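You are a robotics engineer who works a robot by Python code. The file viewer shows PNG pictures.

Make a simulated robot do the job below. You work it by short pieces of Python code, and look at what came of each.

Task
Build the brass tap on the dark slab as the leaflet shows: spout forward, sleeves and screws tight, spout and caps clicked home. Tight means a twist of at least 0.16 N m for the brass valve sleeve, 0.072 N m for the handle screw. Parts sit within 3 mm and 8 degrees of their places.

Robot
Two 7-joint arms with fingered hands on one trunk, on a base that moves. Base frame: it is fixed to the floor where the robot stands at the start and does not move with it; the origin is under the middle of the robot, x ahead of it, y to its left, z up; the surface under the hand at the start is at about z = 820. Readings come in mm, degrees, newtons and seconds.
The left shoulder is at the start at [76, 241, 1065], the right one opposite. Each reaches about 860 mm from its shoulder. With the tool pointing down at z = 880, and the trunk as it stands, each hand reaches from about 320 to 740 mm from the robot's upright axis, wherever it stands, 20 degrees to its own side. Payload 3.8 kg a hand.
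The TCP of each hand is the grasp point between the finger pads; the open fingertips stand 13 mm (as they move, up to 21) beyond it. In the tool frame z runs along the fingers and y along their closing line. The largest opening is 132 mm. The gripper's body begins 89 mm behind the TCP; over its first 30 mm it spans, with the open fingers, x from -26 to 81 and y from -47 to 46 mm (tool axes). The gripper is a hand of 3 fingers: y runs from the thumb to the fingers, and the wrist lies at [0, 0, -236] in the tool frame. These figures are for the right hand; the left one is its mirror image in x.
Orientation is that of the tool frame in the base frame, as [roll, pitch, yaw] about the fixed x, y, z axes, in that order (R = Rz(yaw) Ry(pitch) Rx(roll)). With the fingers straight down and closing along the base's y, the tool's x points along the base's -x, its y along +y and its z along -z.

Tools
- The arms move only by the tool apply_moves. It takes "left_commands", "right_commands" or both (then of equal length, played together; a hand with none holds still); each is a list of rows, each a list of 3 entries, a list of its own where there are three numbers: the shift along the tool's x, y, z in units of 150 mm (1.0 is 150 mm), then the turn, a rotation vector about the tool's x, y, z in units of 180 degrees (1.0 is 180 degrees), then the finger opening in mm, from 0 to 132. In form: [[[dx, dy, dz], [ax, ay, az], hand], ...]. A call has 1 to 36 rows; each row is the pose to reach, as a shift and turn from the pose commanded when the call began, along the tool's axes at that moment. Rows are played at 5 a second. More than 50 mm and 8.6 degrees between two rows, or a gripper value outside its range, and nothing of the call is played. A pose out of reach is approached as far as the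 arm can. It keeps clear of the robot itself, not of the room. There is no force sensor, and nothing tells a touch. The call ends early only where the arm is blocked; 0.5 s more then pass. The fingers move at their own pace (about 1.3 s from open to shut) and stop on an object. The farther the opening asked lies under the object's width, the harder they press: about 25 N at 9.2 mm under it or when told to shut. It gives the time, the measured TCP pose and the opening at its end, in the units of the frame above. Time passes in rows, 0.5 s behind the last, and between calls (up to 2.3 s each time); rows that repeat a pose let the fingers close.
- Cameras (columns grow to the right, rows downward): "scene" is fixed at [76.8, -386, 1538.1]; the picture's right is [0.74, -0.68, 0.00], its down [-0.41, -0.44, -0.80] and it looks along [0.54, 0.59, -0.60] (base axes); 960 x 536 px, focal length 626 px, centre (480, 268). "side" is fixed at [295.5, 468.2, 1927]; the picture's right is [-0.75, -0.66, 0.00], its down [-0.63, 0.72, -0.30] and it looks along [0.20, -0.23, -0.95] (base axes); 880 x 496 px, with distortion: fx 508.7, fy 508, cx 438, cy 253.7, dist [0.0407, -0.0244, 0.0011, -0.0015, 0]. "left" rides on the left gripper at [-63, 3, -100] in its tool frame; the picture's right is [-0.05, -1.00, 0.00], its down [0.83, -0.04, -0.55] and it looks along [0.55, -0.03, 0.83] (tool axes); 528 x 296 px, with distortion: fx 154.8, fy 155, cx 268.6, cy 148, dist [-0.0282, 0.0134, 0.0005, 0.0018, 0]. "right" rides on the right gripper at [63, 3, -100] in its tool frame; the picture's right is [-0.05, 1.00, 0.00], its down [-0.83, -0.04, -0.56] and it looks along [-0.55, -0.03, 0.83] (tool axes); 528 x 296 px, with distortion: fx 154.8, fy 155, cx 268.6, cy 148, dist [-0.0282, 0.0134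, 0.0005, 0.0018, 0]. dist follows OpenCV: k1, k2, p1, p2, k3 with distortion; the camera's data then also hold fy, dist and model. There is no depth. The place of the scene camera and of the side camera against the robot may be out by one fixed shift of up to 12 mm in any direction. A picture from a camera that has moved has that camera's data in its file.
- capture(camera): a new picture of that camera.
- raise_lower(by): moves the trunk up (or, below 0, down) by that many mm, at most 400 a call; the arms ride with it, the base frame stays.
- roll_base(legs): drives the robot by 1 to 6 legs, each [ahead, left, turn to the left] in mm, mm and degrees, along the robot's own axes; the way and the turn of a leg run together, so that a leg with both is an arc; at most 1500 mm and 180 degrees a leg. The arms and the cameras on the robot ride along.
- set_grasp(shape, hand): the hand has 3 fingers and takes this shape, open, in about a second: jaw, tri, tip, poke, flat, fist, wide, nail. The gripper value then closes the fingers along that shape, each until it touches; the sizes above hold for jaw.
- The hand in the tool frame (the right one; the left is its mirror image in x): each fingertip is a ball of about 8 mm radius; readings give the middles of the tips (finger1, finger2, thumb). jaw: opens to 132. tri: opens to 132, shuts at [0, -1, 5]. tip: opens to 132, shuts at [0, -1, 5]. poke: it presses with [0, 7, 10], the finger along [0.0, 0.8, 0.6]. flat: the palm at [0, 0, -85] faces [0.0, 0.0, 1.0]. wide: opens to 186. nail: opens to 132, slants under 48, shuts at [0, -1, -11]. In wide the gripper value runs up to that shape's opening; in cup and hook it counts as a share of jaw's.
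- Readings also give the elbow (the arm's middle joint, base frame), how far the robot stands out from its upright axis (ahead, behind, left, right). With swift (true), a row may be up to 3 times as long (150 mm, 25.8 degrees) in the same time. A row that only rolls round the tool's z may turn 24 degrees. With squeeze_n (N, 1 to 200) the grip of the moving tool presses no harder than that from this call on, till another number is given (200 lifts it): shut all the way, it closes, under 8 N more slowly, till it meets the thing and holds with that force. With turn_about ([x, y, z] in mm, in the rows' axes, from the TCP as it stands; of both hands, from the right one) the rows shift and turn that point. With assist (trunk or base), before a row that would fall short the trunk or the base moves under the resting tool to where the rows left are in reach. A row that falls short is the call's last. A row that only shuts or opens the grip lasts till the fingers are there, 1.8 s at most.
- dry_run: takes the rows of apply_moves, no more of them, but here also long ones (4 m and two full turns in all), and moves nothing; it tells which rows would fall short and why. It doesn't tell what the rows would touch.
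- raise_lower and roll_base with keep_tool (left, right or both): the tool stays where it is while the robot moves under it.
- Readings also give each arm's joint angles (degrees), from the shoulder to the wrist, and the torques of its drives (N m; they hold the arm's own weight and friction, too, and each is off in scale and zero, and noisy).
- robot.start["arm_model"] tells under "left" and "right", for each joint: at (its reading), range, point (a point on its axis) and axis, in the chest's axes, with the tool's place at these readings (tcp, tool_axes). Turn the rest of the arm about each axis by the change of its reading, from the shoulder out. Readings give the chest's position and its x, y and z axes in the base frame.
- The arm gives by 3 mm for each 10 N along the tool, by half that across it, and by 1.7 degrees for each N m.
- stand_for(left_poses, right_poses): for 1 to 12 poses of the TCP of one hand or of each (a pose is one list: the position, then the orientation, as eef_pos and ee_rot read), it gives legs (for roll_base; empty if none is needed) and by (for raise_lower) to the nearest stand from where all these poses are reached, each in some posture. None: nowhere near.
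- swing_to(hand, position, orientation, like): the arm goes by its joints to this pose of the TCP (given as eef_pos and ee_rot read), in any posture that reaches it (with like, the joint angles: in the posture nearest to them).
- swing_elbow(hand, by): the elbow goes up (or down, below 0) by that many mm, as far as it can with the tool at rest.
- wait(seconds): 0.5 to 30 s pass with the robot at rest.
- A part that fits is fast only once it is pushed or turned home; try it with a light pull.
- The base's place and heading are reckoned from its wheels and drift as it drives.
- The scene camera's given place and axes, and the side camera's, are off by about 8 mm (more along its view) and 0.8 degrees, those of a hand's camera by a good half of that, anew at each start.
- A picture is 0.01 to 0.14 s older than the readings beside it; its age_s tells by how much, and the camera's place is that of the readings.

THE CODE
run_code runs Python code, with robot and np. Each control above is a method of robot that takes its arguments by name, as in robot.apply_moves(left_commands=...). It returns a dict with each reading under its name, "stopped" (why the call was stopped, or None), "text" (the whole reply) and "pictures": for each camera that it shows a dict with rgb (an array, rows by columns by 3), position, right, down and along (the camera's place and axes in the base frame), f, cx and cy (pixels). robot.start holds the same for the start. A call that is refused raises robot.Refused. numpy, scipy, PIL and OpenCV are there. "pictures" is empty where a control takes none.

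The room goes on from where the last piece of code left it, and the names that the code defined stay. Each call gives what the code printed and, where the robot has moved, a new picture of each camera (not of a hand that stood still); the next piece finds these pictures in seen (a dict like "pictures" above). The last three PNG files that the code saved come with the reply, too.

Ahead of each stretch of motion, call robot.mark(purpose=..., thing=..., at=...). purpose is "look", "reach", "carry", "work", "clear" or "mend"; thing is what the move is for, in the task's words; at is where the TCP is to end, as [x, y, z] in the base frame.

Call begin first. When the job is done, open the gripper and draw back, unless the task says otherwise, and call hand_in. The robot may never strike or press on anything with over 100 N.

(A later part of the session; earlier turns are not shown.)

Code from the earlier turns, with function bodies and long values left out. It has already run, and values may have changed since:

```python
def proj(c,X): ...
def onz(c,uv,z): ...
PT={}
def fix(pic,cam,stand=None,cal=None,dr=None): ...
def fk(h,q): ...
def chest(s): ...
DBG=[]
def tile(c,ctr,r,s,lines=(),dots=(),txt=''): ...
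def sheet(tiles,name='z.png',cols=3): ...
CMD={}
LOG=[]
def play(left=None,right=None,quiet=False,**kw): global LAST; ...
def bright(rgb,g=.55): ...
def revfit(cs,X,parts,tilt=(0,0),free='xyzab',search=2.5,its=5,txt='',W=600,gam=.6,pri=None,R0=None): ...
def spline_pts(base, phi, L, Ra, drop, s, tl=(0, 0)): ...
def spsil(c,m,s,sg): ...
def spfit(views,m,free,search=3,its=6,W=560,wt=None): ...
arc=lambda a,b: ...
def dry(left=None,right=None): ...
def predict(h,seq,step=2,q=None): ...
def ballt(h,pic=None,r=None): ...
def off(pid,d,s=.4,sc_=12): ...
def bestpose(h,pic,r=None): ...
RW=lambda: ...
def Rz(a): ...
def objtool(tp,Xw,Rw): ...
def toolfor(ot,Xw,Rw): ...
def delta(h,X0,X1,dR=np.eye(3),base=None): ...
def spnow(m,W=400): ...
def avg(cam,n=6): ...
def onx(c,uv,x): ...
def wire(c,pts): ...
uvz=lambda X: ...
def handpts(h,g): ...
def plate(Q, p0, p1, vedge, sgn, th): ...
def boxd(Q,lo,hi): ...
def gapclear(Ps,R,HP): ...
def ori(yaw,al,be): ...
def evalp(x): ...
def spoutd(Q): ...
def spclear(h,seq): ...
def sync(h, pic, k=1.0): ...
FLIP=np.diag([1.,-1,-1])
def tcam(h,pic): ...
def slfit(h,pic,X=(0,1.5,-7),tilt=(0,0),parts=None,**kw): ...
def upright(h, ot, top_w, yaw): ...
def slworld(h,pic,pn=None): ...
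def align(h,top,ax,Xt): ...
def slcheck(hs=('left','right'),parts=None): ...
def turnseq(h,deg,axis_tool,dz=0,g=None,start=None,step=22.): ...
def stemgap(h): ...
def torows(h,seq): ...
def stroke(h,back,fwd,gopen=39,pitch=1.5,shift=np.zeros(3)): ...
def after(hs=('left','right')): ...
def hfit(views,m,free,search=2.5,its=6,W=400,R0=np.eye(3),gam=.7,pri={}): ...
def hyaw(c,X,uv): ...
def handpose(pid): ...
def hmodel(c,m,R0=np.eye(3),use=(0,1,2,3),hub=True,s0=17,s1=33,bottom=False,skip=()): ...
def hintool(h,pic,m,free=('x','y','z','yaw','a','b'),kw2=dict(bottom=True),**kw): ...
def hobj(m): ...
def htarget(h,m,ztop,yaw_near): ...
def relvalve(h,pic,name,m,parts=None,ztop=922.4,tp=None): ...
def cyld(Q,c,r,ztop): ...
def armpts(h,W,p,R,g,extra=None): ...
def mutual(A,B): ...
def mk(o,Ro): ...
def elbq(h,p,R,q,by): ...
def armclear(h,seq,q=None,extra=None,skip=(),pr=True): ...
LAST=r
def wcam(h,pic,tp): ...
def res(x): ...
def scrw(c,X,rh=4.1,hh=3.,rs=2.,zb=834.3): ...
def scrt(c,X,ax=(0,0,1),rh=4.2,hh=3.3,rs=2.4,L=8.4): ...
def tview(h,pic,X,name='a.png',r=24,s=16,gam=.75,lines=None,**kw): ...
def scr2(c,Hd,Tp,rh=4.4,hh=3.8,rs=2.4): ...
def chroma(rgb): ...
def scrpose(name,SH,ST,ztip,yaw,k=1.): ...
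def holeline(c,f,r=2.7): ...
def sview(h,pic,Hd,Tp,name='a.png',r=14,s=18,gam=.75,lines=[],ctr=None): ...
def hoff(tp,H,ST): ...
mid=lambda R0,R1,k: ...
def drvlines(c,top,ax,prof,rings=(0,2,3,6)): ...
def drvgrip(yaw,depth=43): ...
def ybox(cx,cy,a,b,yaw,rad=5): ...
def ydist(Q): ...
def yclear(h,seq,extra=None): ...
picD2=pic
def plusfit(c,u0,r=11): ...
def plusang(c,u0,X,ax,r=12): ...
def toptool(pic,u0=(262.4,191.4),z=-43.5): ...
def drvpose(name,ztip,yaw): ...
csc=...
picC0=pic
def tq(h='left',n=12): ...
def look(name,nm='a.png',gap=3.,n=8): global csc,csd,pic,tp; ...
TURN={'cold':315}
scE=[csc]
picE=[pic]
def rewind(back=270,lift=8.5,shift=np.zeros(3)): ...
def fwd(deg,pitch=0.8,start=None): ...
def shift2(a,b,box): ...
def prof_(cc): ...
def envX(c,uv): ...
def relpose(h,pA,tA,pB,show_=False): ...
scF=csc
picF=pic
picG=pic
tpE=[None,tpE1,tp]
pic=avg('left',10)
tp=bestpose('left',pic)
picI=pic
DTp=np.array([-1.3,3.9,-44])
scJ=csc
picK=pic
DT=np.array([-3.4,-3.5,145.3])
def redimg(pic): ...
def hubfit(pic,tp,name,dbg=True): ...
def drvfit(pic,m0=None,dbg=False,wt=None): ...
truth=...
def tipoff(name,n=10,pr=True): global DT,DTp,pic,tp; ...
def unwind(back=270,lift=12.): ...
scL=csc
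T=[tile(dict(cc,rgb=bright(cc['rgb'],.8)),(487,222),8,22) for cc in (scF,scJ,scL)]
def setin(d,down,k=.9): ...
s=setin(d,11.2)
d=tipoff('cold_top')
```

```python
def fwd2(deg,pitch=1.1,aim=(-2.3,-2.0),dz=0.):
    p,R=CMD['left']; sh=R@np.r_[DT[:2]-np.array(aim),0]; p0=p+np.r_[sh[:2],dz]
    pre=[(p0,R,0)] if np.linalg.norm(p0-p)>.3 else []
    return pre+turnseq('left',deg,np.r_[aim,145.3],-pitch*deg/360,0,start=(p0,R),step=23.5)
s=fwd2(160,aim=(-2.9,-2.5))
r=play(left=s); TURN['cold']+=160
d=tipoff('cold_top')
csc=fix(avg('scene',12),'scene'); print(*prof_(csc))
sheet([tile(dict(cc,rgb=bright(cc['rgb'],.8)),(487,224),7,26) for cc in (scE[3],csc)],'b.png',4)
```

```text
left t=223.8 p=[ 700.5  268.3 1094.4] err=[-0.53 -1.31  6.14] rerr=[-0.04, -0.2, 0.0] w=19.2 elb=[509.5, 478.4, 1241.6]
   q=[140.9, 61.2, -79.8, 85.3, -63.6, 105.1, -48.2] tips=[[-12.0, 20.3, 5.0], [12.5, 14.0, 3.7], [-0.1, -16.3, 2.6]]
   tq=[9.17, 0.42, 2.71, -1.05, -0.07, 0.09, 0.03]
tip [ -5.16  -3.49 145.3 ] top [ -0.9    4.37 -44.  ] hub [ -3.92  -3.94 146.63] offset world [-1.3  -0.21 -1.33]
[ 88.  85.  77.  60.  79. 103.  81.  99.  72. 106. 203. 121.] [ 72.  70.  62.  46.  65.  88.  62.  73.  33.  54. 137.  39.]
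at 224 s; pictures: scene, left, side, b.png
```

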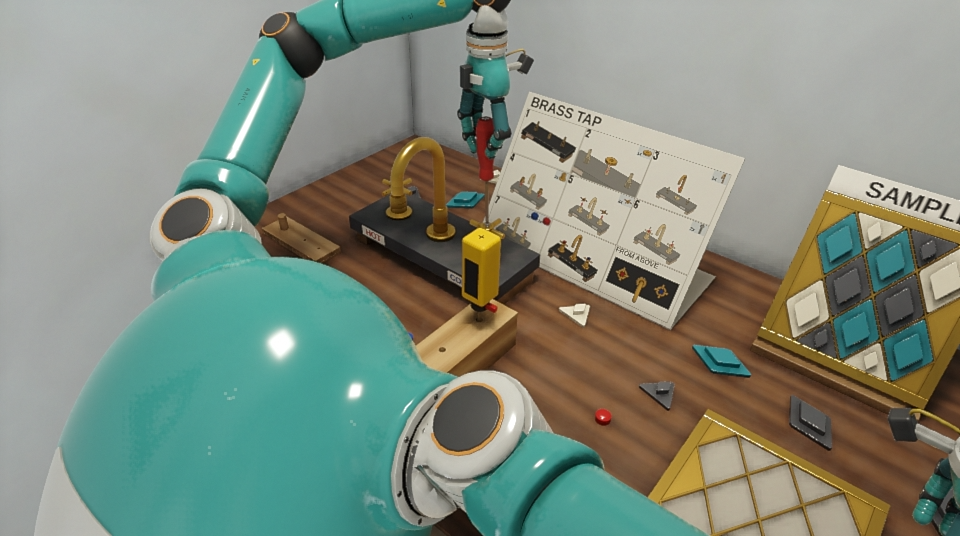

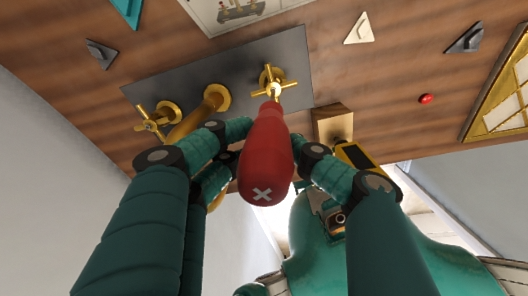

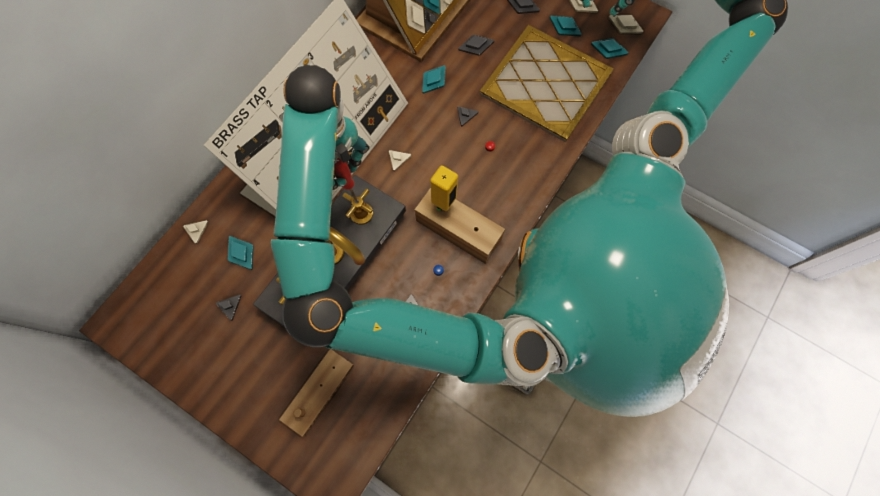

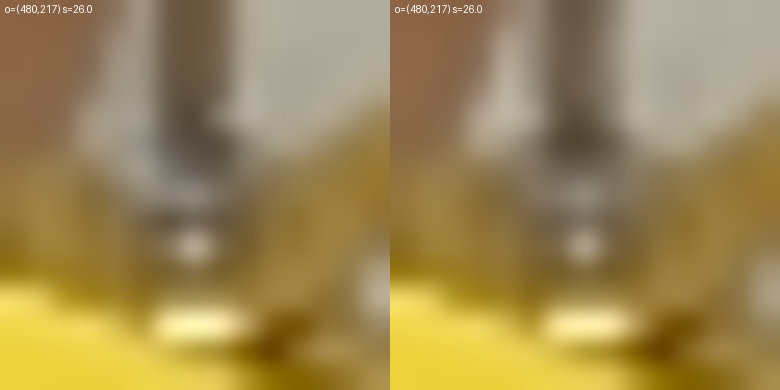

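```python
def jac(h,r):
    c_,R_=chest(r); q=np.array(r[h+'_joint angles'],float); a,b,pts_,ax=fk(h,q); return np.array([R_@np.cross(ax[i],a-pts_[i]) for i in range(7)])/1000,np.array([R_@x for x in ax])
J,AXS=jac('left',LAST); print(J[:,2],AXS[:,2])
s=fwd2(110,aim=(-3.4,-3.0),dz=-1.5) if False else None
p,R=CMD['left']
s=turnseq('left',110,np.r_[-2.9,-2.5,145.3],-1.5-.35,0,step=23.5)
robot.mark(purpose='work',thing='drive the cold handle screw',at=s[-1][0].tolist())
r=play(left=s); TURN['cold']+=110
d=tipoff('cold_top',14)
csc=fix(avg('scene',14),'scene'); scE.append(csc); picE.append(pic); tpE.append(tp)
for cc in scE[2:]: print(*prof_(cc))
x=relpose('left',picE[3],tpE[3],picE[4])
sheet([tile(dict(cc,rgb=bright(cc['rgb'],.8)),(487,224),7,26) for cc in scE[1:]],'b.png',4)
```

```text
[ 0.44  0.12  0.28 -0.12 -0.   -0.    0.  ] [-0.26  0.89 -0.45 -0.86 -0.26  0.    1.  ]
left t=225.5 p=[ 708.7  266.6 1094.8] err=[ 1.67 -1.2   8.39] rerr=[-0.36, -0.6, 0.1] w=19.1 elb=[517.8, 477.1, 1228.7]
   q=[138.2, 59.9, -75.1, 83.5, -66.2, 107.3, -157.8] tips=[[-12.1, 19.4, 4.4], [12.5, 14.0, 3.7], [-0.1, -16.3, 2.6]]
   tq=[7.16, 0.39, 1.76, -0.36, -0.07, 0.09, -0.05]
tip [ -4.45  -3.02 145.3 ] top [ -0.93   4.1  -44.  ] hub [ -4.08  -3.01 146.27] offset world [ 0.21  0.31 -0.97]
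[ 72.  66.  64.  60. 104.  80.  76. 105.  72. 108. 209. 123.] [ 56.  52.  53.  50.  93.  66.  56.  77.  35.  58. 146.  43.]
[ 73.  71.  75.  64.  80. 103.  71. 107.  75. 110. 210. 123.] [ 55.  55.  63.  54.  70.  90.  54.  81.  37.  60. 148.  44.]
[ 66.  66.  69.  61.  71. 123.  78.  76.  68. 109. 208. 123.] [ 50.  52.  55.  49.  60. 109.  58.  46.  27.  57. 145.  43.]
121 feat; d [ 0.04  2.03 -0.71 -0.14 -0.18 -0.07] sd [0.07 0.04 0.03 0.01 0.01 0.01] res 0.057
at 225 s; pictures: scene, left, side, b.png
```

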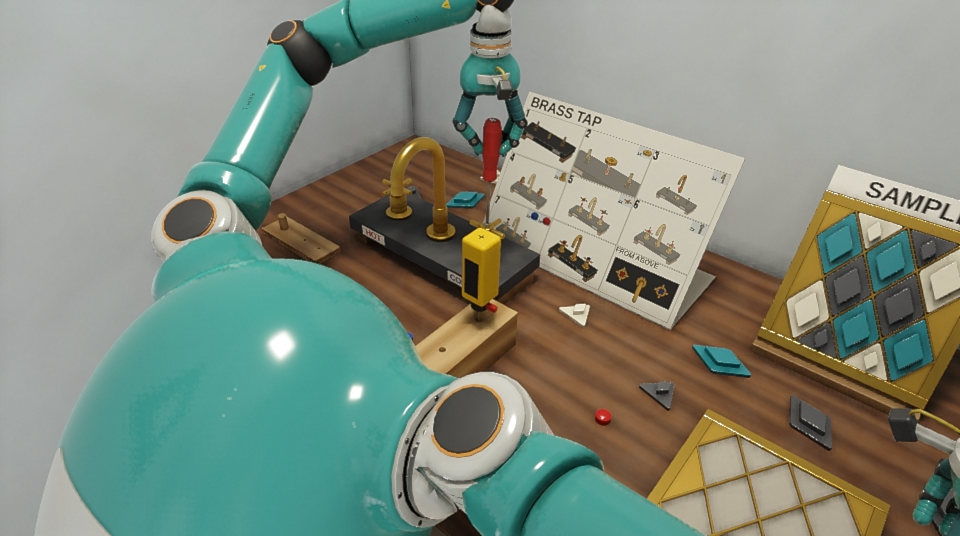

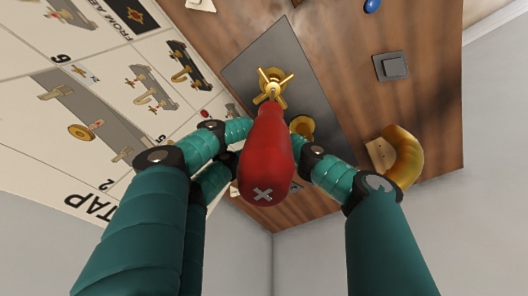

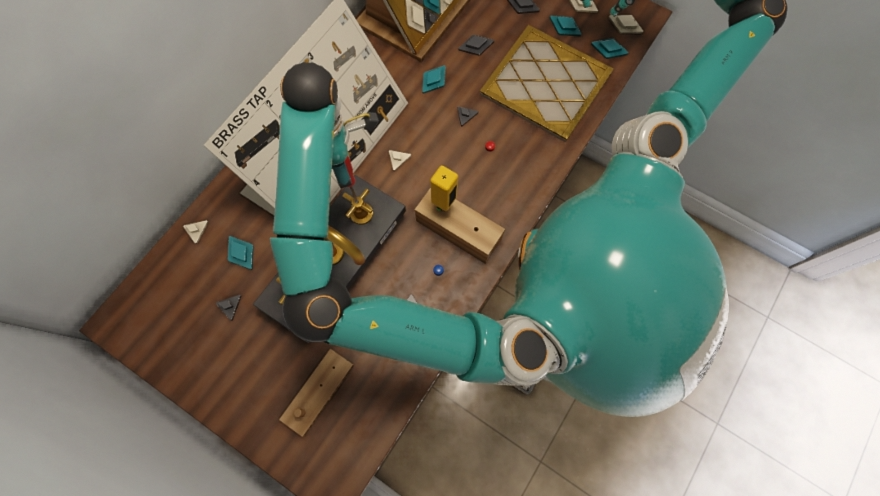

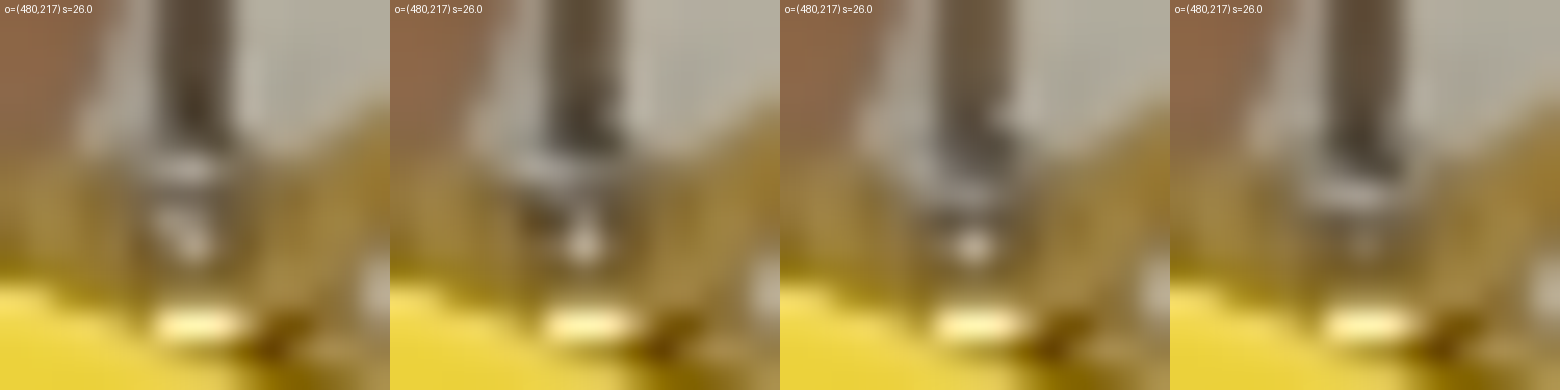

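```python
v=csc['position'][:2]-PT['cold_top'][:2]; v/=np.linalg.norm(v)
for z in (947.4,951,952,953,954,955): print(z,proj(csc,np.r_[PT['cold_top'][:2],z]),proj(csc,np.r_[PT['cold_top'][:2]+v*3.6,z-.4]))
print('hub rim',proj(csc,np.r_[PT['cold_top'][:2]+v*11.4,947.1]))
DTk=DT.copy(); DT=np.array([-2.9,-2.5,145.3])
s=unwind(270,13)
robot.mark(purpose='work',thing='drive the cold handle screw (lift out and wind back)',at=s[-1][0].tolist())
r=play(left=s)
d=tipoff('cold_top')
csc=fix(avg('scene',14),'scene'); scM=csc
sheet([tile(dict(cc,rgb=bright(cc['rgb'],.8)),(487,222),8,22) for cc in (scF,scJ,scL,scM)],'b.png',4)
```

```text
947.4 [486.86 224.57] [486.83 225.92]
951 [486.91 222.81] [486.87 224.16]
952 [486.92 222.32] [486.88 223.67]
953 [486.93 221.83] [486.9  223.18]
954 [486.94 221.34] [486.91 222.69]
955 [486.95 220.85] [486.92 222.2 ]
hub rim [486.77 228.39]
left t=228.9 p=[ 706.6  262.2 1099.9] err=[ 2.   -0.76  0.49] rerr=[-0.17, 0.1, 0.2] w=18.9 elb=[479.8, 454.3, 1293.1]
   q=[157.5, 58.7, -106.0, 82.4, -50.9, 94.4, 104.0] tips=[[-12.1, 20.5, 5.0], [12.5, 14.0, 3.7], [-0.1, -16.3, 2.6]]
   tq=[12.83, 0.64, 4.86, -3.33, 0.05, 0.15, 0.01]
tip [ -2.95  -2.15 145.3 ] top [ -2.46   3.66 -44.  ] hub [ -2.54  -1.48 151.41] offset world [-0.   -0.8  -6.11]
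at 229 s; pictures: scene, left, side, b.png
```

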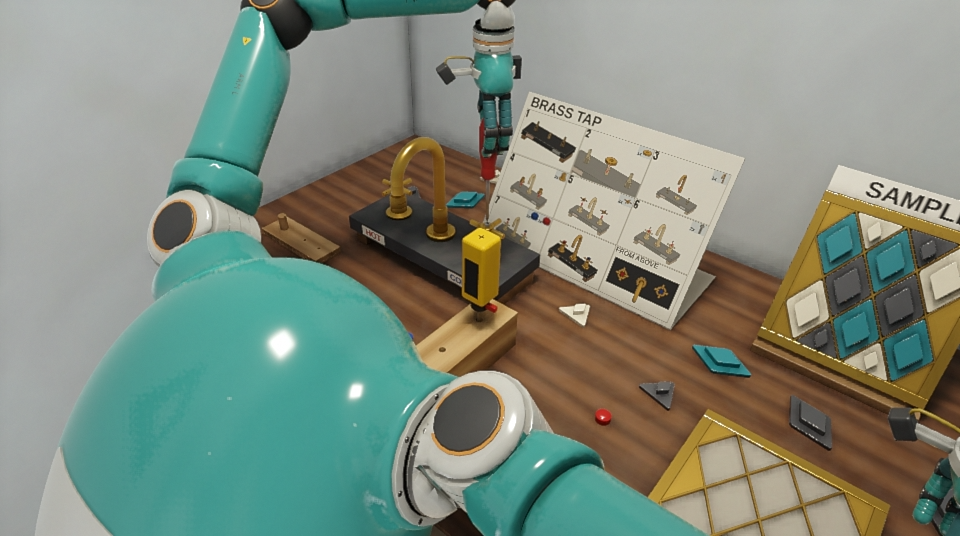

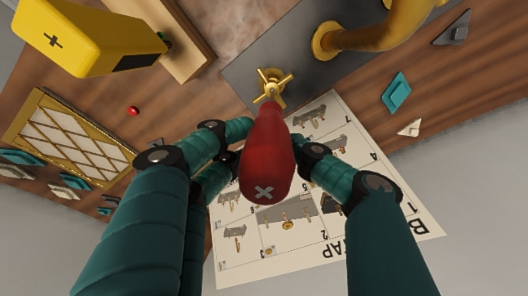

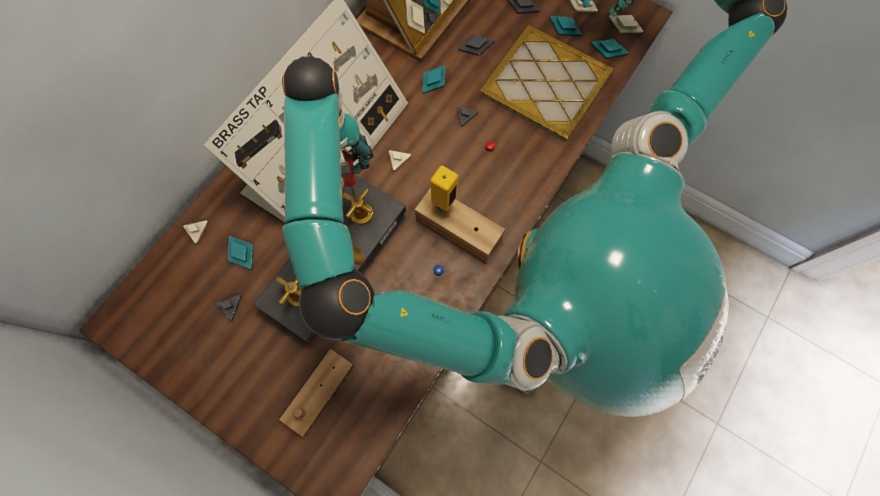

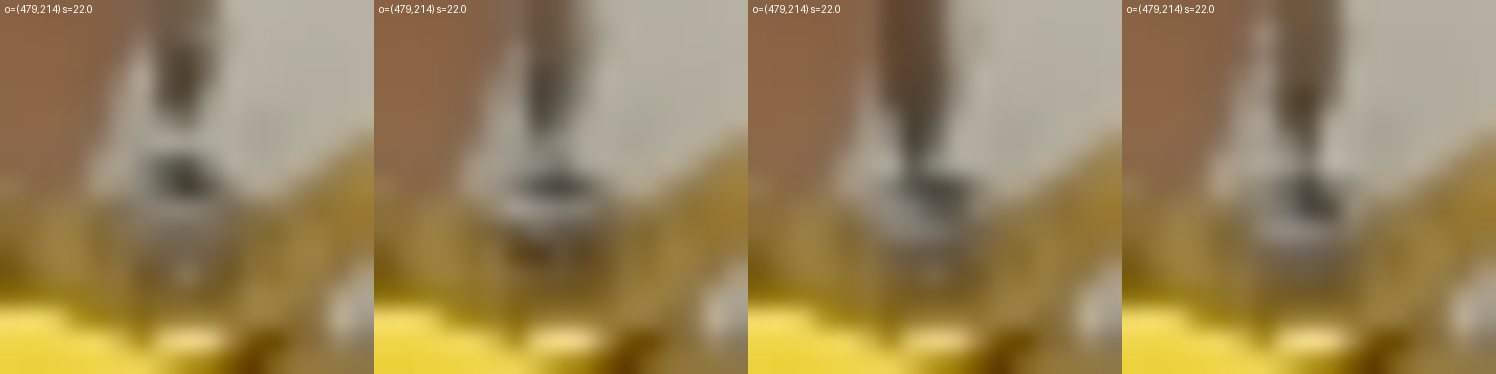

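```python
s=setin(d,12.4,k=.5)
robot.mark(purpose='work',thing='drive the cold handle screw',at=s[-1][0].tolist())
r=play(left=s)
d=tipoff('cold_top')
def drive(deg,name,aim=None,dz=0.,pitch=1.0):
    global d
    aim=np.clip(DT[:2],-3.3,3.3) if aim is None else aim
    p,R=CMD['left']; c0=p+R@np.r_[DT[:2],0]
    s=turnseq('left',deg,np.r_[aim,145.3],-pitch*deg/360+dz,0,step=23.5)
    r=play(left=s,quiet=True); TURN[name[:-4]]=TURN.get(name[:-4],0)+deg
    print('turn',TURN[name[:-4]],'q7',r['left_joint angles'][6],'tq',r['left_joint torques'],'z',r['left_eef_pos'][2],'errz',round(r['left_eef_pos'][2]-CMD['left'][0][2],1),'w',r['left_width'],r['stopped'])
    d=tipoff(name,6); return r['left_joint torques'][6]
if np.linalg.norm(d[:2])<1.3:
    t=drive(170,'cold_top')
    if t>-.11: t=drive(100,'cold_top')
csc=fix(avg('scene',14),'scene'); print(*prof_(csc))
sheet([tile(dict(cc,rgb=bright(cc['rgb'],.8)),(487,224),7,26) for cc in scE[3:]+[csc]],'b.png',4)
```

```text
left t=230.1 p=[ 706.6  260.2 1094.3] err=[ 2.   -2.36  7.29] rerr=[-0.38, -0.24, 0.1] w=19.2 elb=[482.3, 457.2, 1294.1]
   q=[157.0, 59.1, -105.9, 83.8, -51.3, 93.2, 104.4] tips=[[-12.4, 20.1, 3.9], [12.5, 14.0, 3.7], [-0.1, -16.3, 2.6]]
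   tq=[6.97, -0.39, 1.61, -0.57, -0.08, 0.12, 0.03]
tip [ -3.8   -3.37 145.3 ] top [ -1.3    4.21 -44.  ] hub [ -3.24  -3.13 146.41] offset world [ 0.36 -0.5  -1.1 ]
turn 1565 q7 -58.2 tq [7.0, 0.72, 1.92, 0.1, -0.14, -0.04, -0.04] z 1093.2 errz 6.7 w 19.1 None
tip [ -4.58  -5.03 145.3 ] top [ -1.09   4.99 -44.  ] hub [ -3.49  -5.83 145.56] offset world [-1.3  -0.36 -0.27]
turn 1665 q7 -157.8 tq [7.51, 0.53, 1.79, -0.33, -0.06, 0.28, -0.05] z 1093.5 errz 7.2 w 19.1 None
tip [ -5.39  -2.75 145.3 ] top [ -0.78   3.9  -44.  ] hub [ -4.99  -2.66 145.31] offset world [ 0.28  0.29 -0.01]
[ 68.  71.  66.  58.  80. 122.  75.  54.  74. 113. 211. 124.] [ 52.  54.  50.  42.  65. 106.  53.  21.  30.  60. 149.  45.]
at 234 s; pictures: scene, left, side, b.png
```

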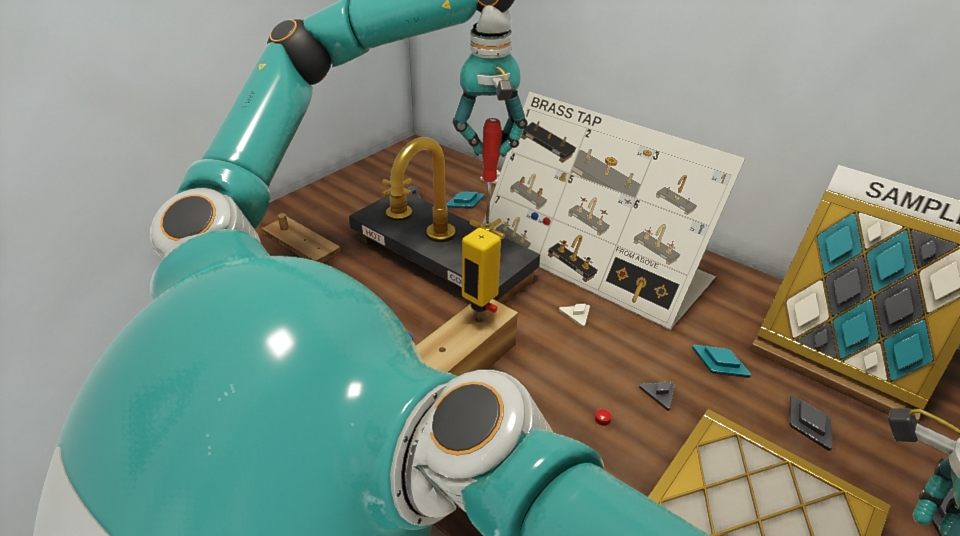

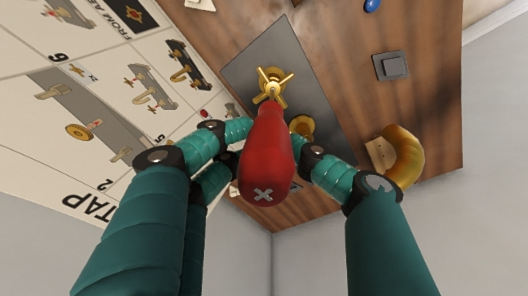

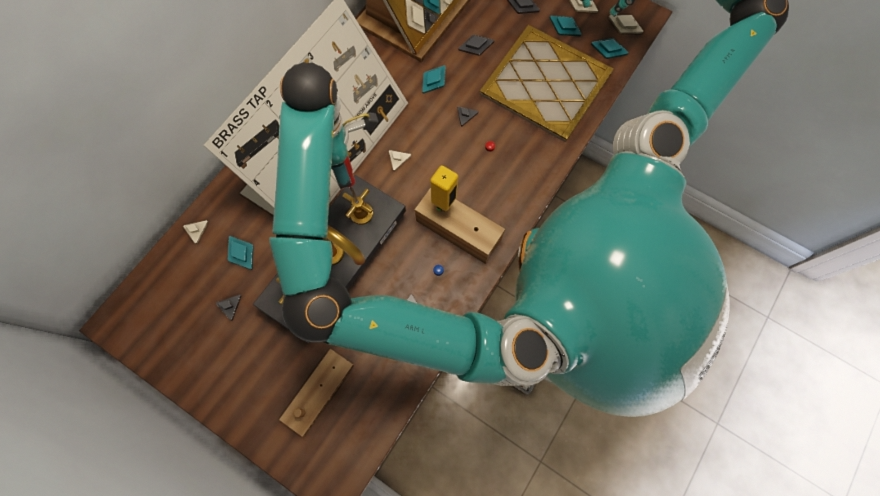

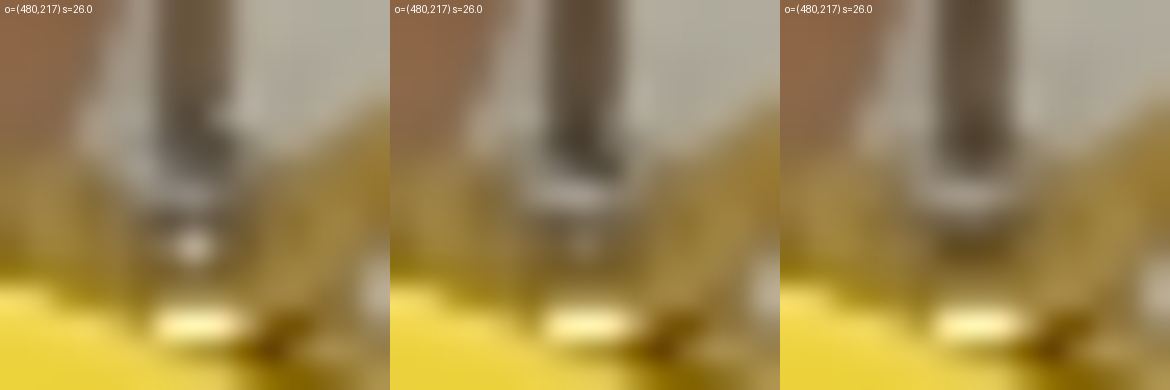

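```python
scE.append(csc); picE.append(pic); tpE.append(tp)
x=relpose('left',picE[4],tpE[4],picE[5])
DT=np.array([-3.3,-2.7,145.3])
s=unwind(270,12.5)
robot.mark(purpose='work',thing='drive the cold handle screw (lift out and wind back)',at=s[-1][0].tolist())
r=play(left=s)
d=tipoff('cold_top')
s=setin(d,12.5,k=.7)
robot.mark(purpose='work',thing='tighten the cold handle screw',at=s[-1][0].tolist())
r=play(left=s)
d=tipoff('cold_top')
if np.linalg.norm(d[:2])<1.3:
    for i in range(3):
        t=drive(55,'cold_top')
        if t<-.1: break
csc=fix(avg('scene',14),'scene'); print(*prof_(csc))
sheet([tile(dict(cc,rgb=bright(cc['rgb'],.8)),(487,224),7,26) for cc in scE[4:]+[csc]],'b.png',4)
```

```text
121 feat; d [ 0.33  0.7  -0.71  0.1   0.11  0.07] sd [0.07 0.04 0.04 0.01 0.02 0.01] res 0.062
left t=237.3 p=[ 707.4  261.5 1098.8] err=[ 1.98 -1.27  0.04] rerr=[-0.26, 0.15, 0.2] w=18.7 elb=[478.4, 453.2, 1293.0]
   q=[157.0, 58.7, -105.2, 82.5, -51.3, 94.6, 104.4] tips=[[-12.4, 20.4, 4.4], [12.5, 12.9, 3.3], [-0.1, -16.3, 2.6]]
   tq=[12.81, 0.78, 4.73, -3.3, 0.04, -0.03, 0.04]
tip [ -2.98  -2.5  145.3 ] top [ -2.56   3.74 -44.  ] hub [ -2.67  -1.55 150.87] offset world [-0.23 -1.   -5.56]
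left t=238.7 p=[ 706.5  259.2 1093.6] err=[ 1.24 -2.87  7.34] rerr=[-0.15, -0.26, 0.2] w=19.4 elb=[480.1, 457.3, 1292.4]
   q=[156.6, 59.1, -105.1, 83.8, -51.7, 93.5, 104.9] tips=[[-12.3, 20.2, 3.7], [12.5, 12.9, 3.3], [-0.1, -16.3, 2.6]]
   tq=[7.62, -0.65, 1.91, -1.28, -0.08, 0.05, -0.06]
tip [ -4.    -3.89 145.3 ] top [ -1.48   4.41 -44.  ] hub [ -3.41  -3.63 145.75] offset world [ 0.37 -0.53 -0.45]
turn 1720 q7 54.0 tq [7.5, -0.15, 2.32, -1.24, -0.14, 0.09, -0.03] z 1092.7 errz 6.6 w 19.4 None
tip [ -3.19  -3.   145.3 ] top [ -1.83   4.01 -44.  ] hub [ -2.05  -2.73 144.89] offset world [-0.18 -1.16  0.41]
turn 1775 q7 0.9 tq [7.1, 0.07, 1.81, -0.14, -0.12, 0.03, -0.06] z 1092.1 errz 6.1 w 19.4 None
tip [ -3.51  -3.4  145.3 ] top [ -1.54   4.26 -44.  ] hub [ -2.23  -3.95 144.65] offset world [-0.64 -1.23  0.66]
turn 1830 q7 -52.8 tq [7.26, -0.07, 1.93, -0.66, -0.11, 0.03, -0.05] z 1093.5 errz 7.7 w 19.4 None
tip [ -4.18  -4.01 145.3 ] top [ -1.38   4.29 -44.  ] hub [ -2.65  -4.34 145.45] offset world [-1.56  0.1  -0.16]
[ 81.  85.  76.  59.  57.  90.  69.  53.  72. 107. 199. 120.] [ 66.  69.  60.  42.  40.  73.  48.  22.  28.  51. 131.  37.]
at 242 s; pictures: scene, left, side, b.png
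```

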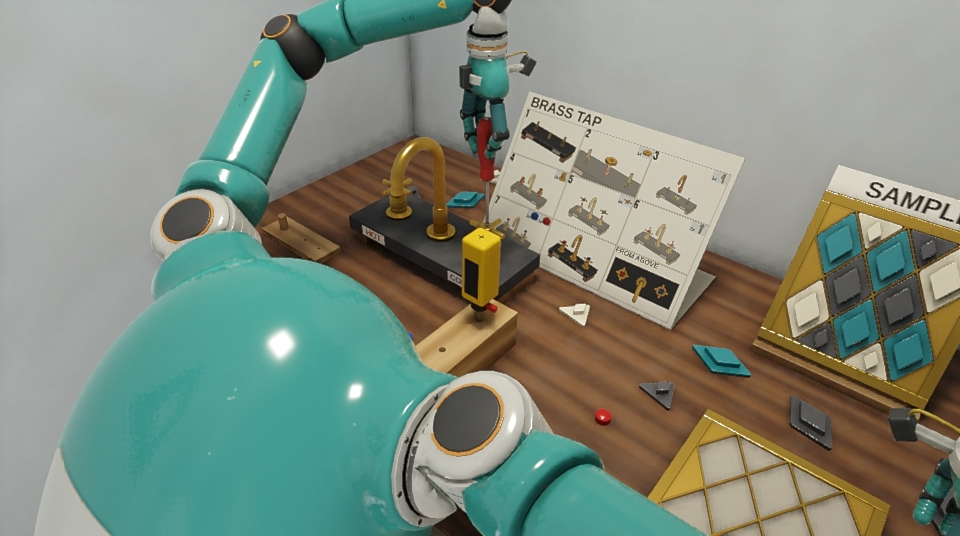

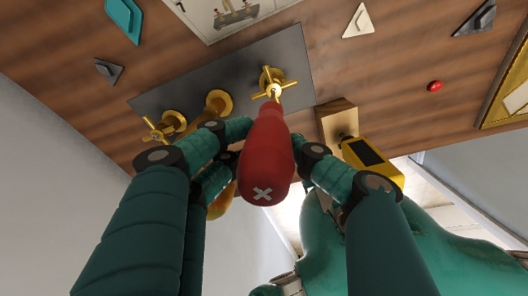

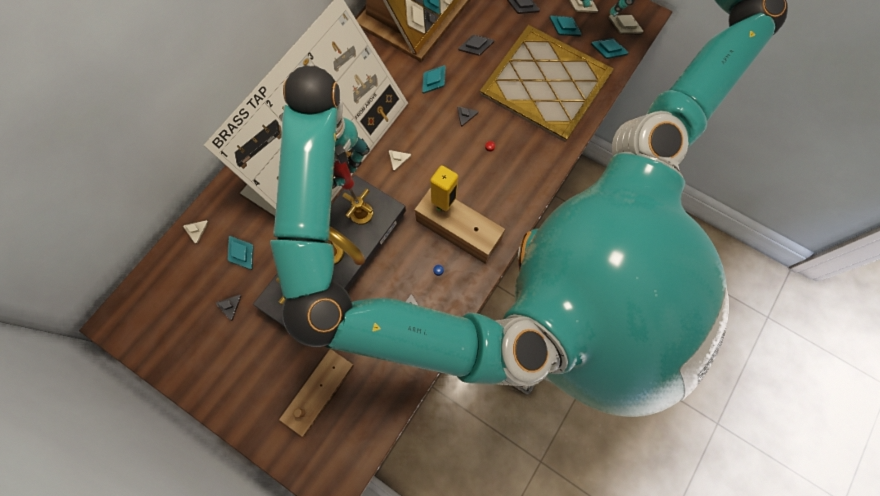

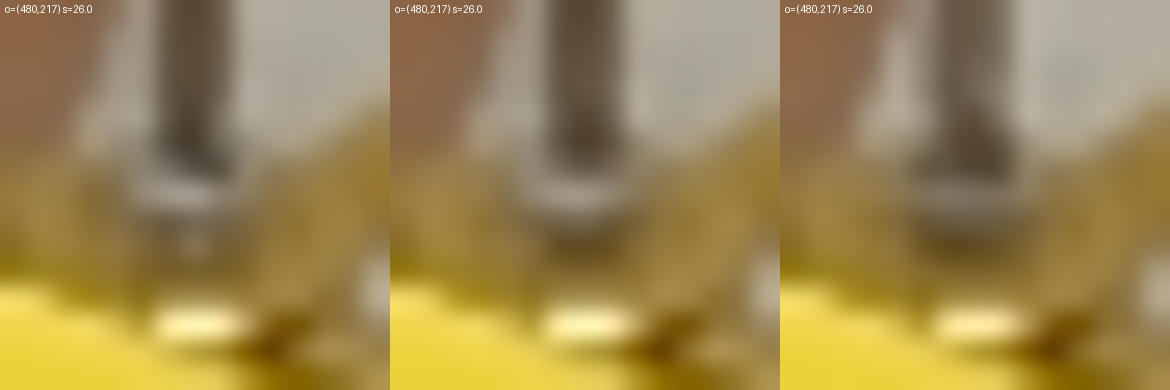

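```python
robot.mark(purpose='work',thing='tighten the cold handle screw',at=CMD['left'][0].tolist())
for a in (52,53):
    t=drive(a,'cold_top')
    if t<-.12: break
d=tipoff('cold_top',14)
csc=fix(avg('scene',14),'scene'); print(*prof_(csc))
if abs(LAST['left_joint angles'][6]+158)<4:
    scE.append(csc); picE.append(pic); tpE.append(tp); x=relpose('left',picE[5],tpE[5],picE[6])
    print(shift2(picE[5],picE[6],(255,96,290,116)),shift2(picE[5],picE[6],(248,178,280,208)))
sheet([tile(dict(cc,rgb=bright(cc['rgb'],.8)),(487,224),7,26) for cc in scE[3:6]+[csc]],'b.png',4)
```

```text
turn 1882 q7 -105.0 tq [7.17, 0.86, 2.0, -0.54, -0.03, 0.14, -0.04] z 1092.6 errz 6.9 w 19.5 None
tip [ -4.34  -3.7  145.3 ] top [ -1.24   4.14 -44.  ] hub [ -3.44  -3.81 145.07] offset world [-0.44  0.79  0.23]
turn 1935 q7 -157.4 tq [7.64, 0.63, 2.13, -0.61, 0.05, 0.15, -0.05] z 1092.5 errz 7.0 w 19.5 None
tip [ -4.97  -3.47 145.3 ] top [ -1.14   4.14 -44.  ] hub [ -4.79  -3.41 144.61] offset world [0.14 0.13 0.69]
tip [ -5.01  -3.41 145.3 ] top [ -1.14   4.14 -44.  ] hub [ -4.8   -3.42 144.61] offset world [0.09 0.18 0.69]
[ 66.  69.  65.  55.  50.  81.  60.  46.  75. 108. 204. 121.] [ 48.  51.  47.  37.  33.  64.  38.  14.  32.  54. 140.  40.]
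130 feat; d [ 0.4  -0.68 -0.53  0.13 -0.05  0.38] sd [0.06 0.04 0.03 0.01 0.01 0.01] res 0.061
(array([ 0.16, -0.05], dtype=float32), 0.9989815238340813) (array([-0.25, -0.35], dtype=float32), 0.9647393139297098)
at 244 s; pictures: scene, left, side, b.png
```

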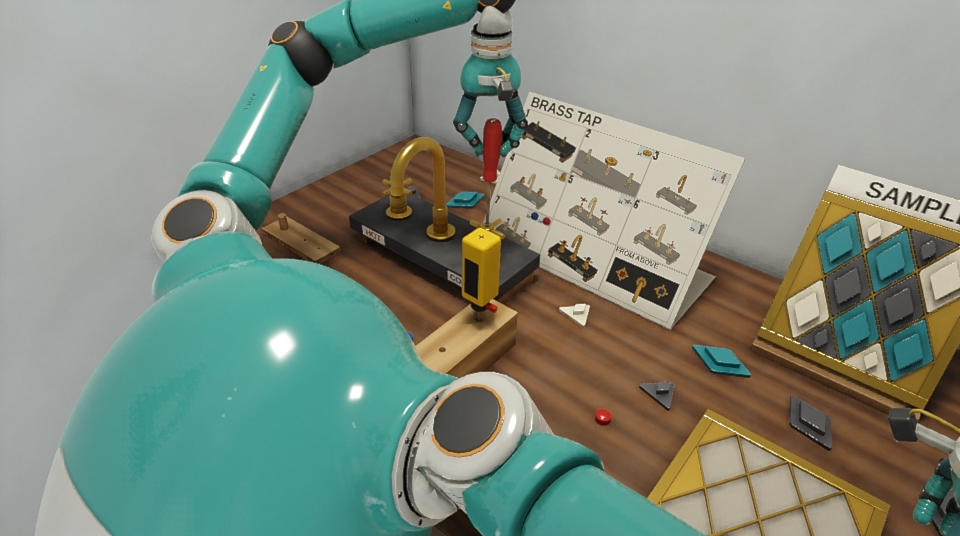

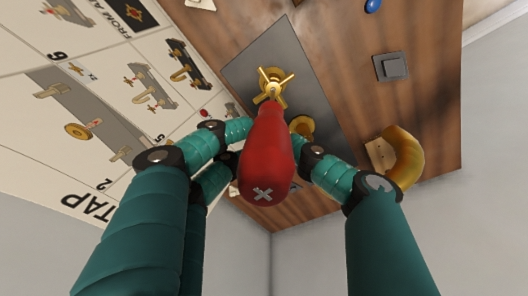

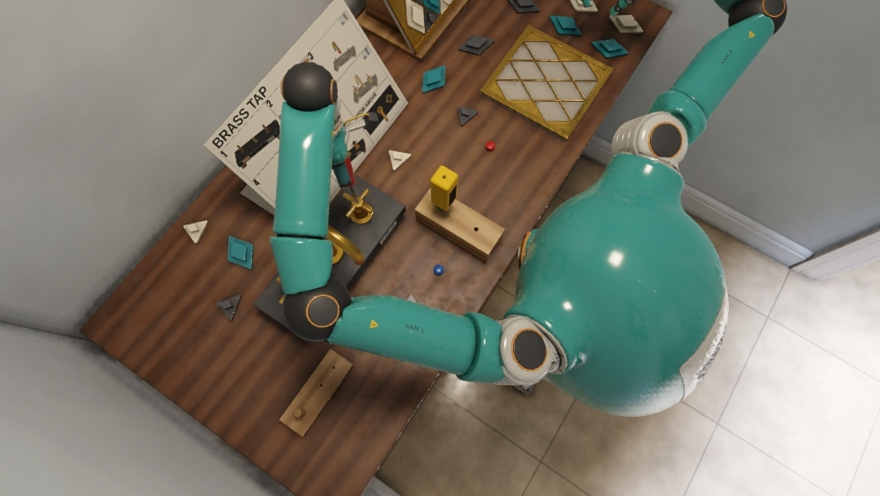

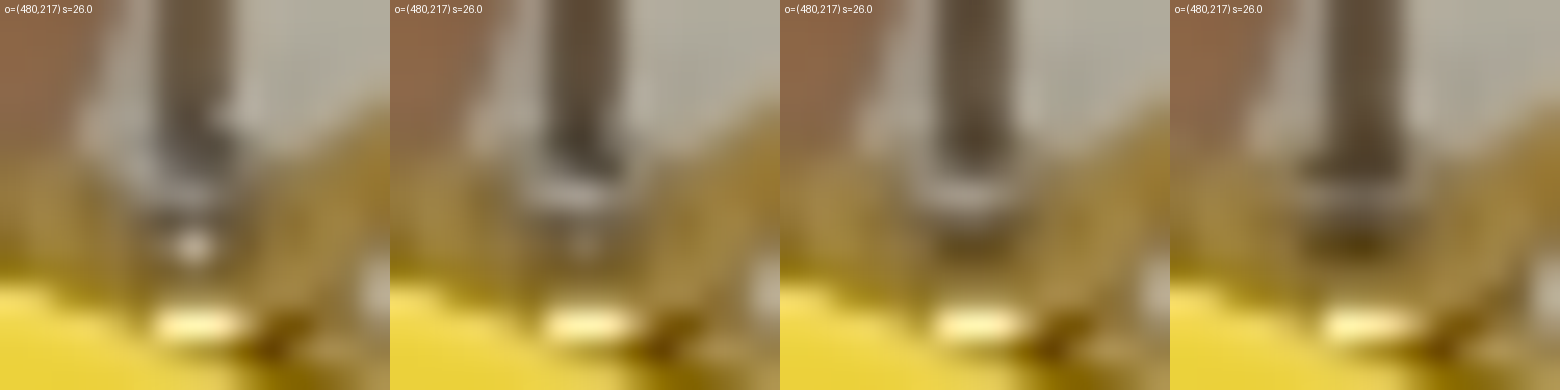

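```python
DT=np.array([-3.3,-3.0,145.3])
s=unwind(270,12.3)
robot.mark(purpose='work',thing='drive the cold handle screw (lift out and wind back)',at=s[-1][0].tolist())
r=play(left=s)
d=tipoff('cold_top')
scN=fix(avg('scene',14),'scene')
s=setin(d,14,k=.5)
robot.mark(purpose='work',thing='tighten the cold handle screw',at=s[-1][0].tolist())
r=play(left=s)
d=tipoff('cold_top')
if np.linalg.norm(d[:2])<1.3:
    for i in range(3):
        t=drive(50,'cold_top',pitch=.8)
        if t<-.1: break
csc=fix(avg('scene',14),'scene'); print(*prof_(csc))
sheet([tile(dict(cc,rgb=bright(cc['rgb'],.8)),(487,223),8,22) for cc in (scF,scM,scN,csc)],'b.png',4)
```

```text
left t=247.4 p=[ 706.7  262.3 1097.5] err=[ 1.05  0.42 -0.31] rerr=[-0.19, -0.12, 0.2] w=18.9 elb=[481.5, 453.7, 1297.1]
   q=[157.0, 58.8, -105.8, 83.1, -51.2, 93.8, 104.3] tips=[[-12.4, 20.0, 4.9], [12.5, 12.9, 3.3], [-0.1, -16.3, 2.6]]
   tq=[12.95, 1.18, 5.12, -2.87, -0.04, 0.05, -0.07]
tip [ -2.86  -2.52 145.3 ] top [ -2.72   3.69 -44.  ] hub [ -2.79  -1.61 149.32] offset world [-0.41 -0.84 -4.02]
left t=248.5 p=[ 706.4  259.6 1091.7] err=[ 0.95 -1.86  7.89] rerr=[-0.26, -0.43, 0.1] w=19.3 elb=[483.6, 455.8, 1294.2]
   q=[156.6, 59.1, -105.7, 84.3, -51.6, 92.8, 104.8] tips=[[-12.2, 20.1, 3.7], [12.5, 12.9, 3.3], [-0.1, -16.3, 2.6]]
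   tq=[4.98, -0.52, 0.66, 0.22, -0.2, 0.0, 0.03]
tip [ -5.02  -4.52 145.3 ] top [ -0.87   4.73 -44.  ] hub [ -4.24  -4.29 144.36] offset world [ 0.55 -0.59  0.94]
turn 1985 q7 58.6 tq [5.98, -0.29, 1.14, -0.54, -0.3, -0.01, -0.07] z 1091.4 errz 7.7 w 18.9 None
tip [ -4.51  -3.79 145.3 ] top [ -1.35   4.78 -44.  ] hub [ -3.45  -3.63 144.15] offset world [-0.   -1.08  1.15]
turn 2035 q7 10.6 tq [6.07, -0.55, 1.52, -0.08, -0.13, -0.29, -0.05] z 1092.5 errz 8.9 w 18.7 None
tip [ -4.36  -2.34 145.3 ] top [ -1.37   4.47 -44.  ] hub [ -2.59  -3.14 144.73] offset world [-0.55 -1.86  0.58]
turn 2085 q7 -37.8 tq [6.41, -0.34, 1.63, 0.18, 0.01, -0.08, -0.05] z 1092.3 errz 8.8 w 19.0 None
tip [ -5.28  -4.74 145.3 ] top [ -0.8    5.26 -44.  ] hub [ -3.39  -5.32 144.93] offset world [-1.9  -0.57  0.35]
[ 82.  82.  77.  66.  63.  89.  67.  51.  75. 110. 206. 121.] [ 65.  65.  59.  49.  49.  74.  46.  19.  32.  56. 142.  40.]
at 252 s; pictures: scene, left, side, b.png
```

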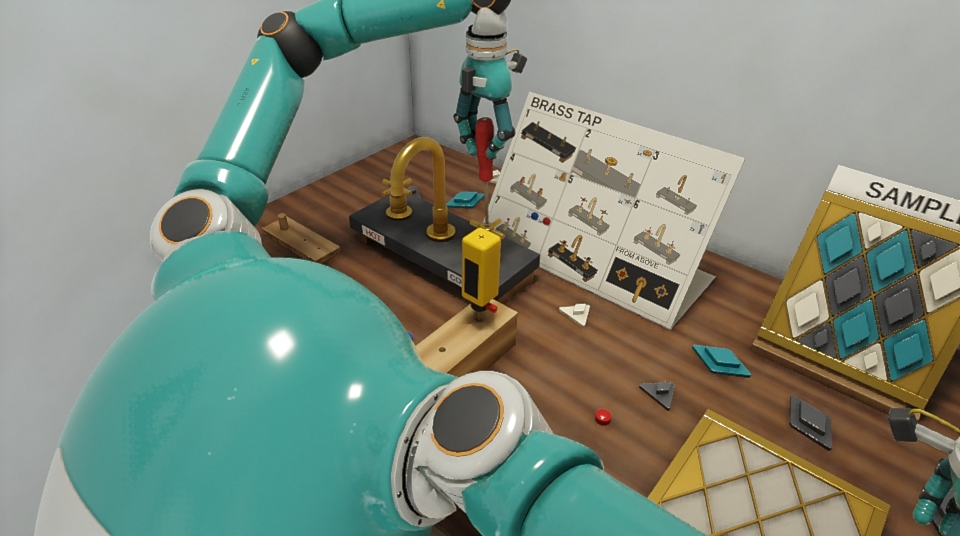

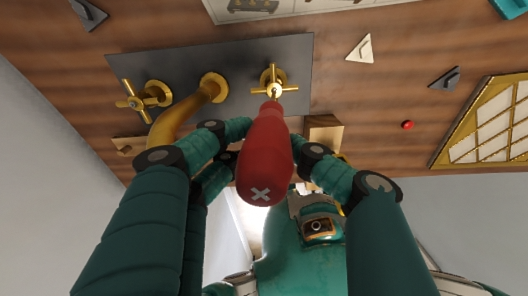

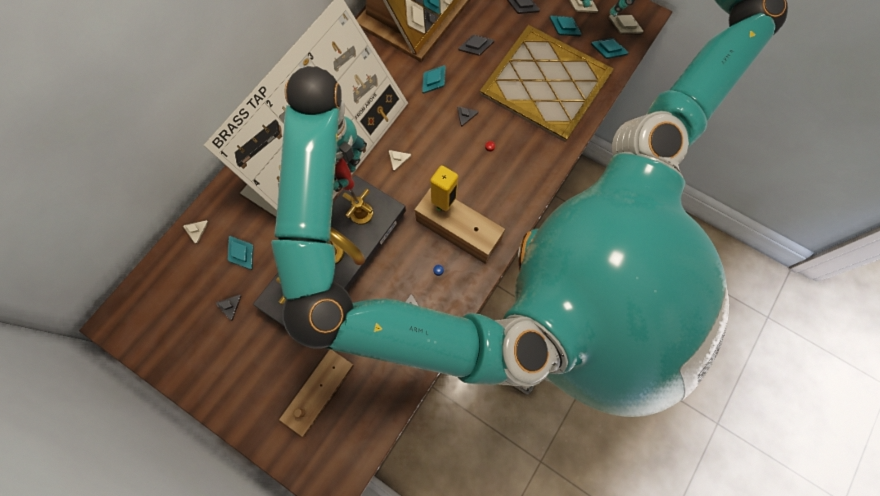

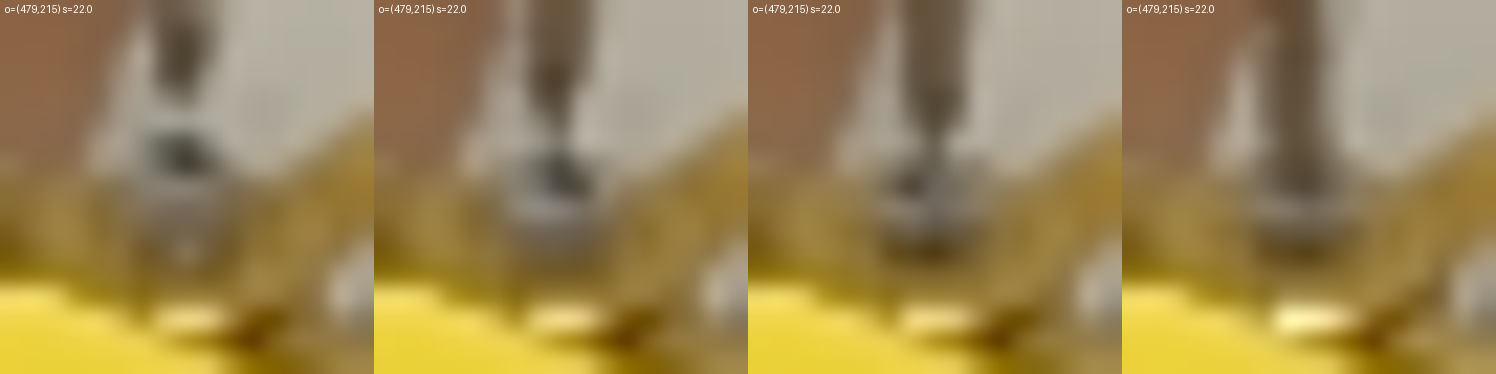

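```python
for i in range(3):
    r=robot.wait(seconds=0.5); print(r['t'],r['left_joint torques'],r['left_joint angles'][6])
print([ (r_['t'],r_['left_joint angles'][6],r_['left_joint torques'][6]) for r_ in LOG if r_['t']>186])
pic=avg('left',20)
T=[tile(dict(pc,rgb=bright(pc['rgb'],.9)),(274,90),9,22) for pc in (picE[3],picE[4],picE[5],picE[6],pic)]
sheet(T,'b.png',5)
print(robot.start['arm_model']['left'])
```

```text
252.1 [6.85, -0.23, 1.55, -0.19, 0.06, -0.11, -0.01] -37.9
252.7 [6.85, -0.17, 1.32, -0.21, 0.07, -0.1, 0.03] -37.9
253.2 [6.88, -0.13, 1.37, -0.15, 0.08, -0.12, 0.0] -37.9
[(187.4, 154.6, 0.04), (188.4, 155.2, 0.04), (191.8, -157.7, -0.01), (195.9, 105.0, 0.05), (199.0, -158.3, -0.07), (202.3, 104.2, 0.05), (203.8, 104.0, 0.0), (206.8, -156.9, 0.0), (210.9, 104.4, 0.01), (211.8, 103.9, -0.06), (212.7, 104.1, 0.03), (213.5, 104.7, 0.06), (216.8, -157.7, -0.07), (220.2, 104.8, -0.01), (221.3, 104.9, 0.03), (223.8, -48.2, 0.03), (225.5, -157.8, -0.05), (228.9, 104.0, 0.01), (230.1, 104.4, 0.03), (232.2, -58.2, -0.04), (233.9, -157.8, -0.05), (237.3, 104.4, 0.04), (238.7, 104.9, -0.06), (239.8, 54.0, -0.03), (240.8, 0.9, -0.06), (241.7, -52.8, -0.05), (242.8, -105.0, -0.04), (243.9, -157.4, -0.05), (247.4, 104.3, -0.07), (248.5, 104.8, 0.03), (249.6, 58.6, -0.07), (250.7, 10.6, -0.05), (251.6, -37.8, -0.05)]
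{'at': [51.03, 132.34, 18.45, 104.16, -35.9, 114.23, -50.5], 'range': [[-66.0, 170.0], [-23.0, 147.0], [-147.0, 147.0], [2.0, 144.0], [-164.0, 164.0], [-115.0, 115.0], [-172.0, 172.0]], 'point': [[20.0, 173.9, 0.0], [35.9, 240.7, 7.2], [3.9, 316.7, 57.8], [-59.6, 482.2, 200.6], [-24.2, 446.6, 286.7], [65.5, 329.3, 425.1], [90.3, 329.3, 376.0]], 'axis': [[0.0, -0.9553, -0.2955], [0.6289, -0.2298, 0.7428], [0.3305, -0.7857, -0.5229], [0.8666, 0.4721, -0.1616], [-0.4433, 0.5798, -0.6836], [0.5677, 0.7718, 0.2864], [-0.4507, 0.0002, 0.8927]], 'slides': [False, False, False, False, False, False, False], 'tcp': [172.0, 329.2, 214.1], 'tool_axes': [[-0.8927, -0.0002, -0.4507], [-0.0001, 1.0, -0.0003], [0.4507, -0.0002, -0.8927]]}
at 253 s; pictures: scene, side
```

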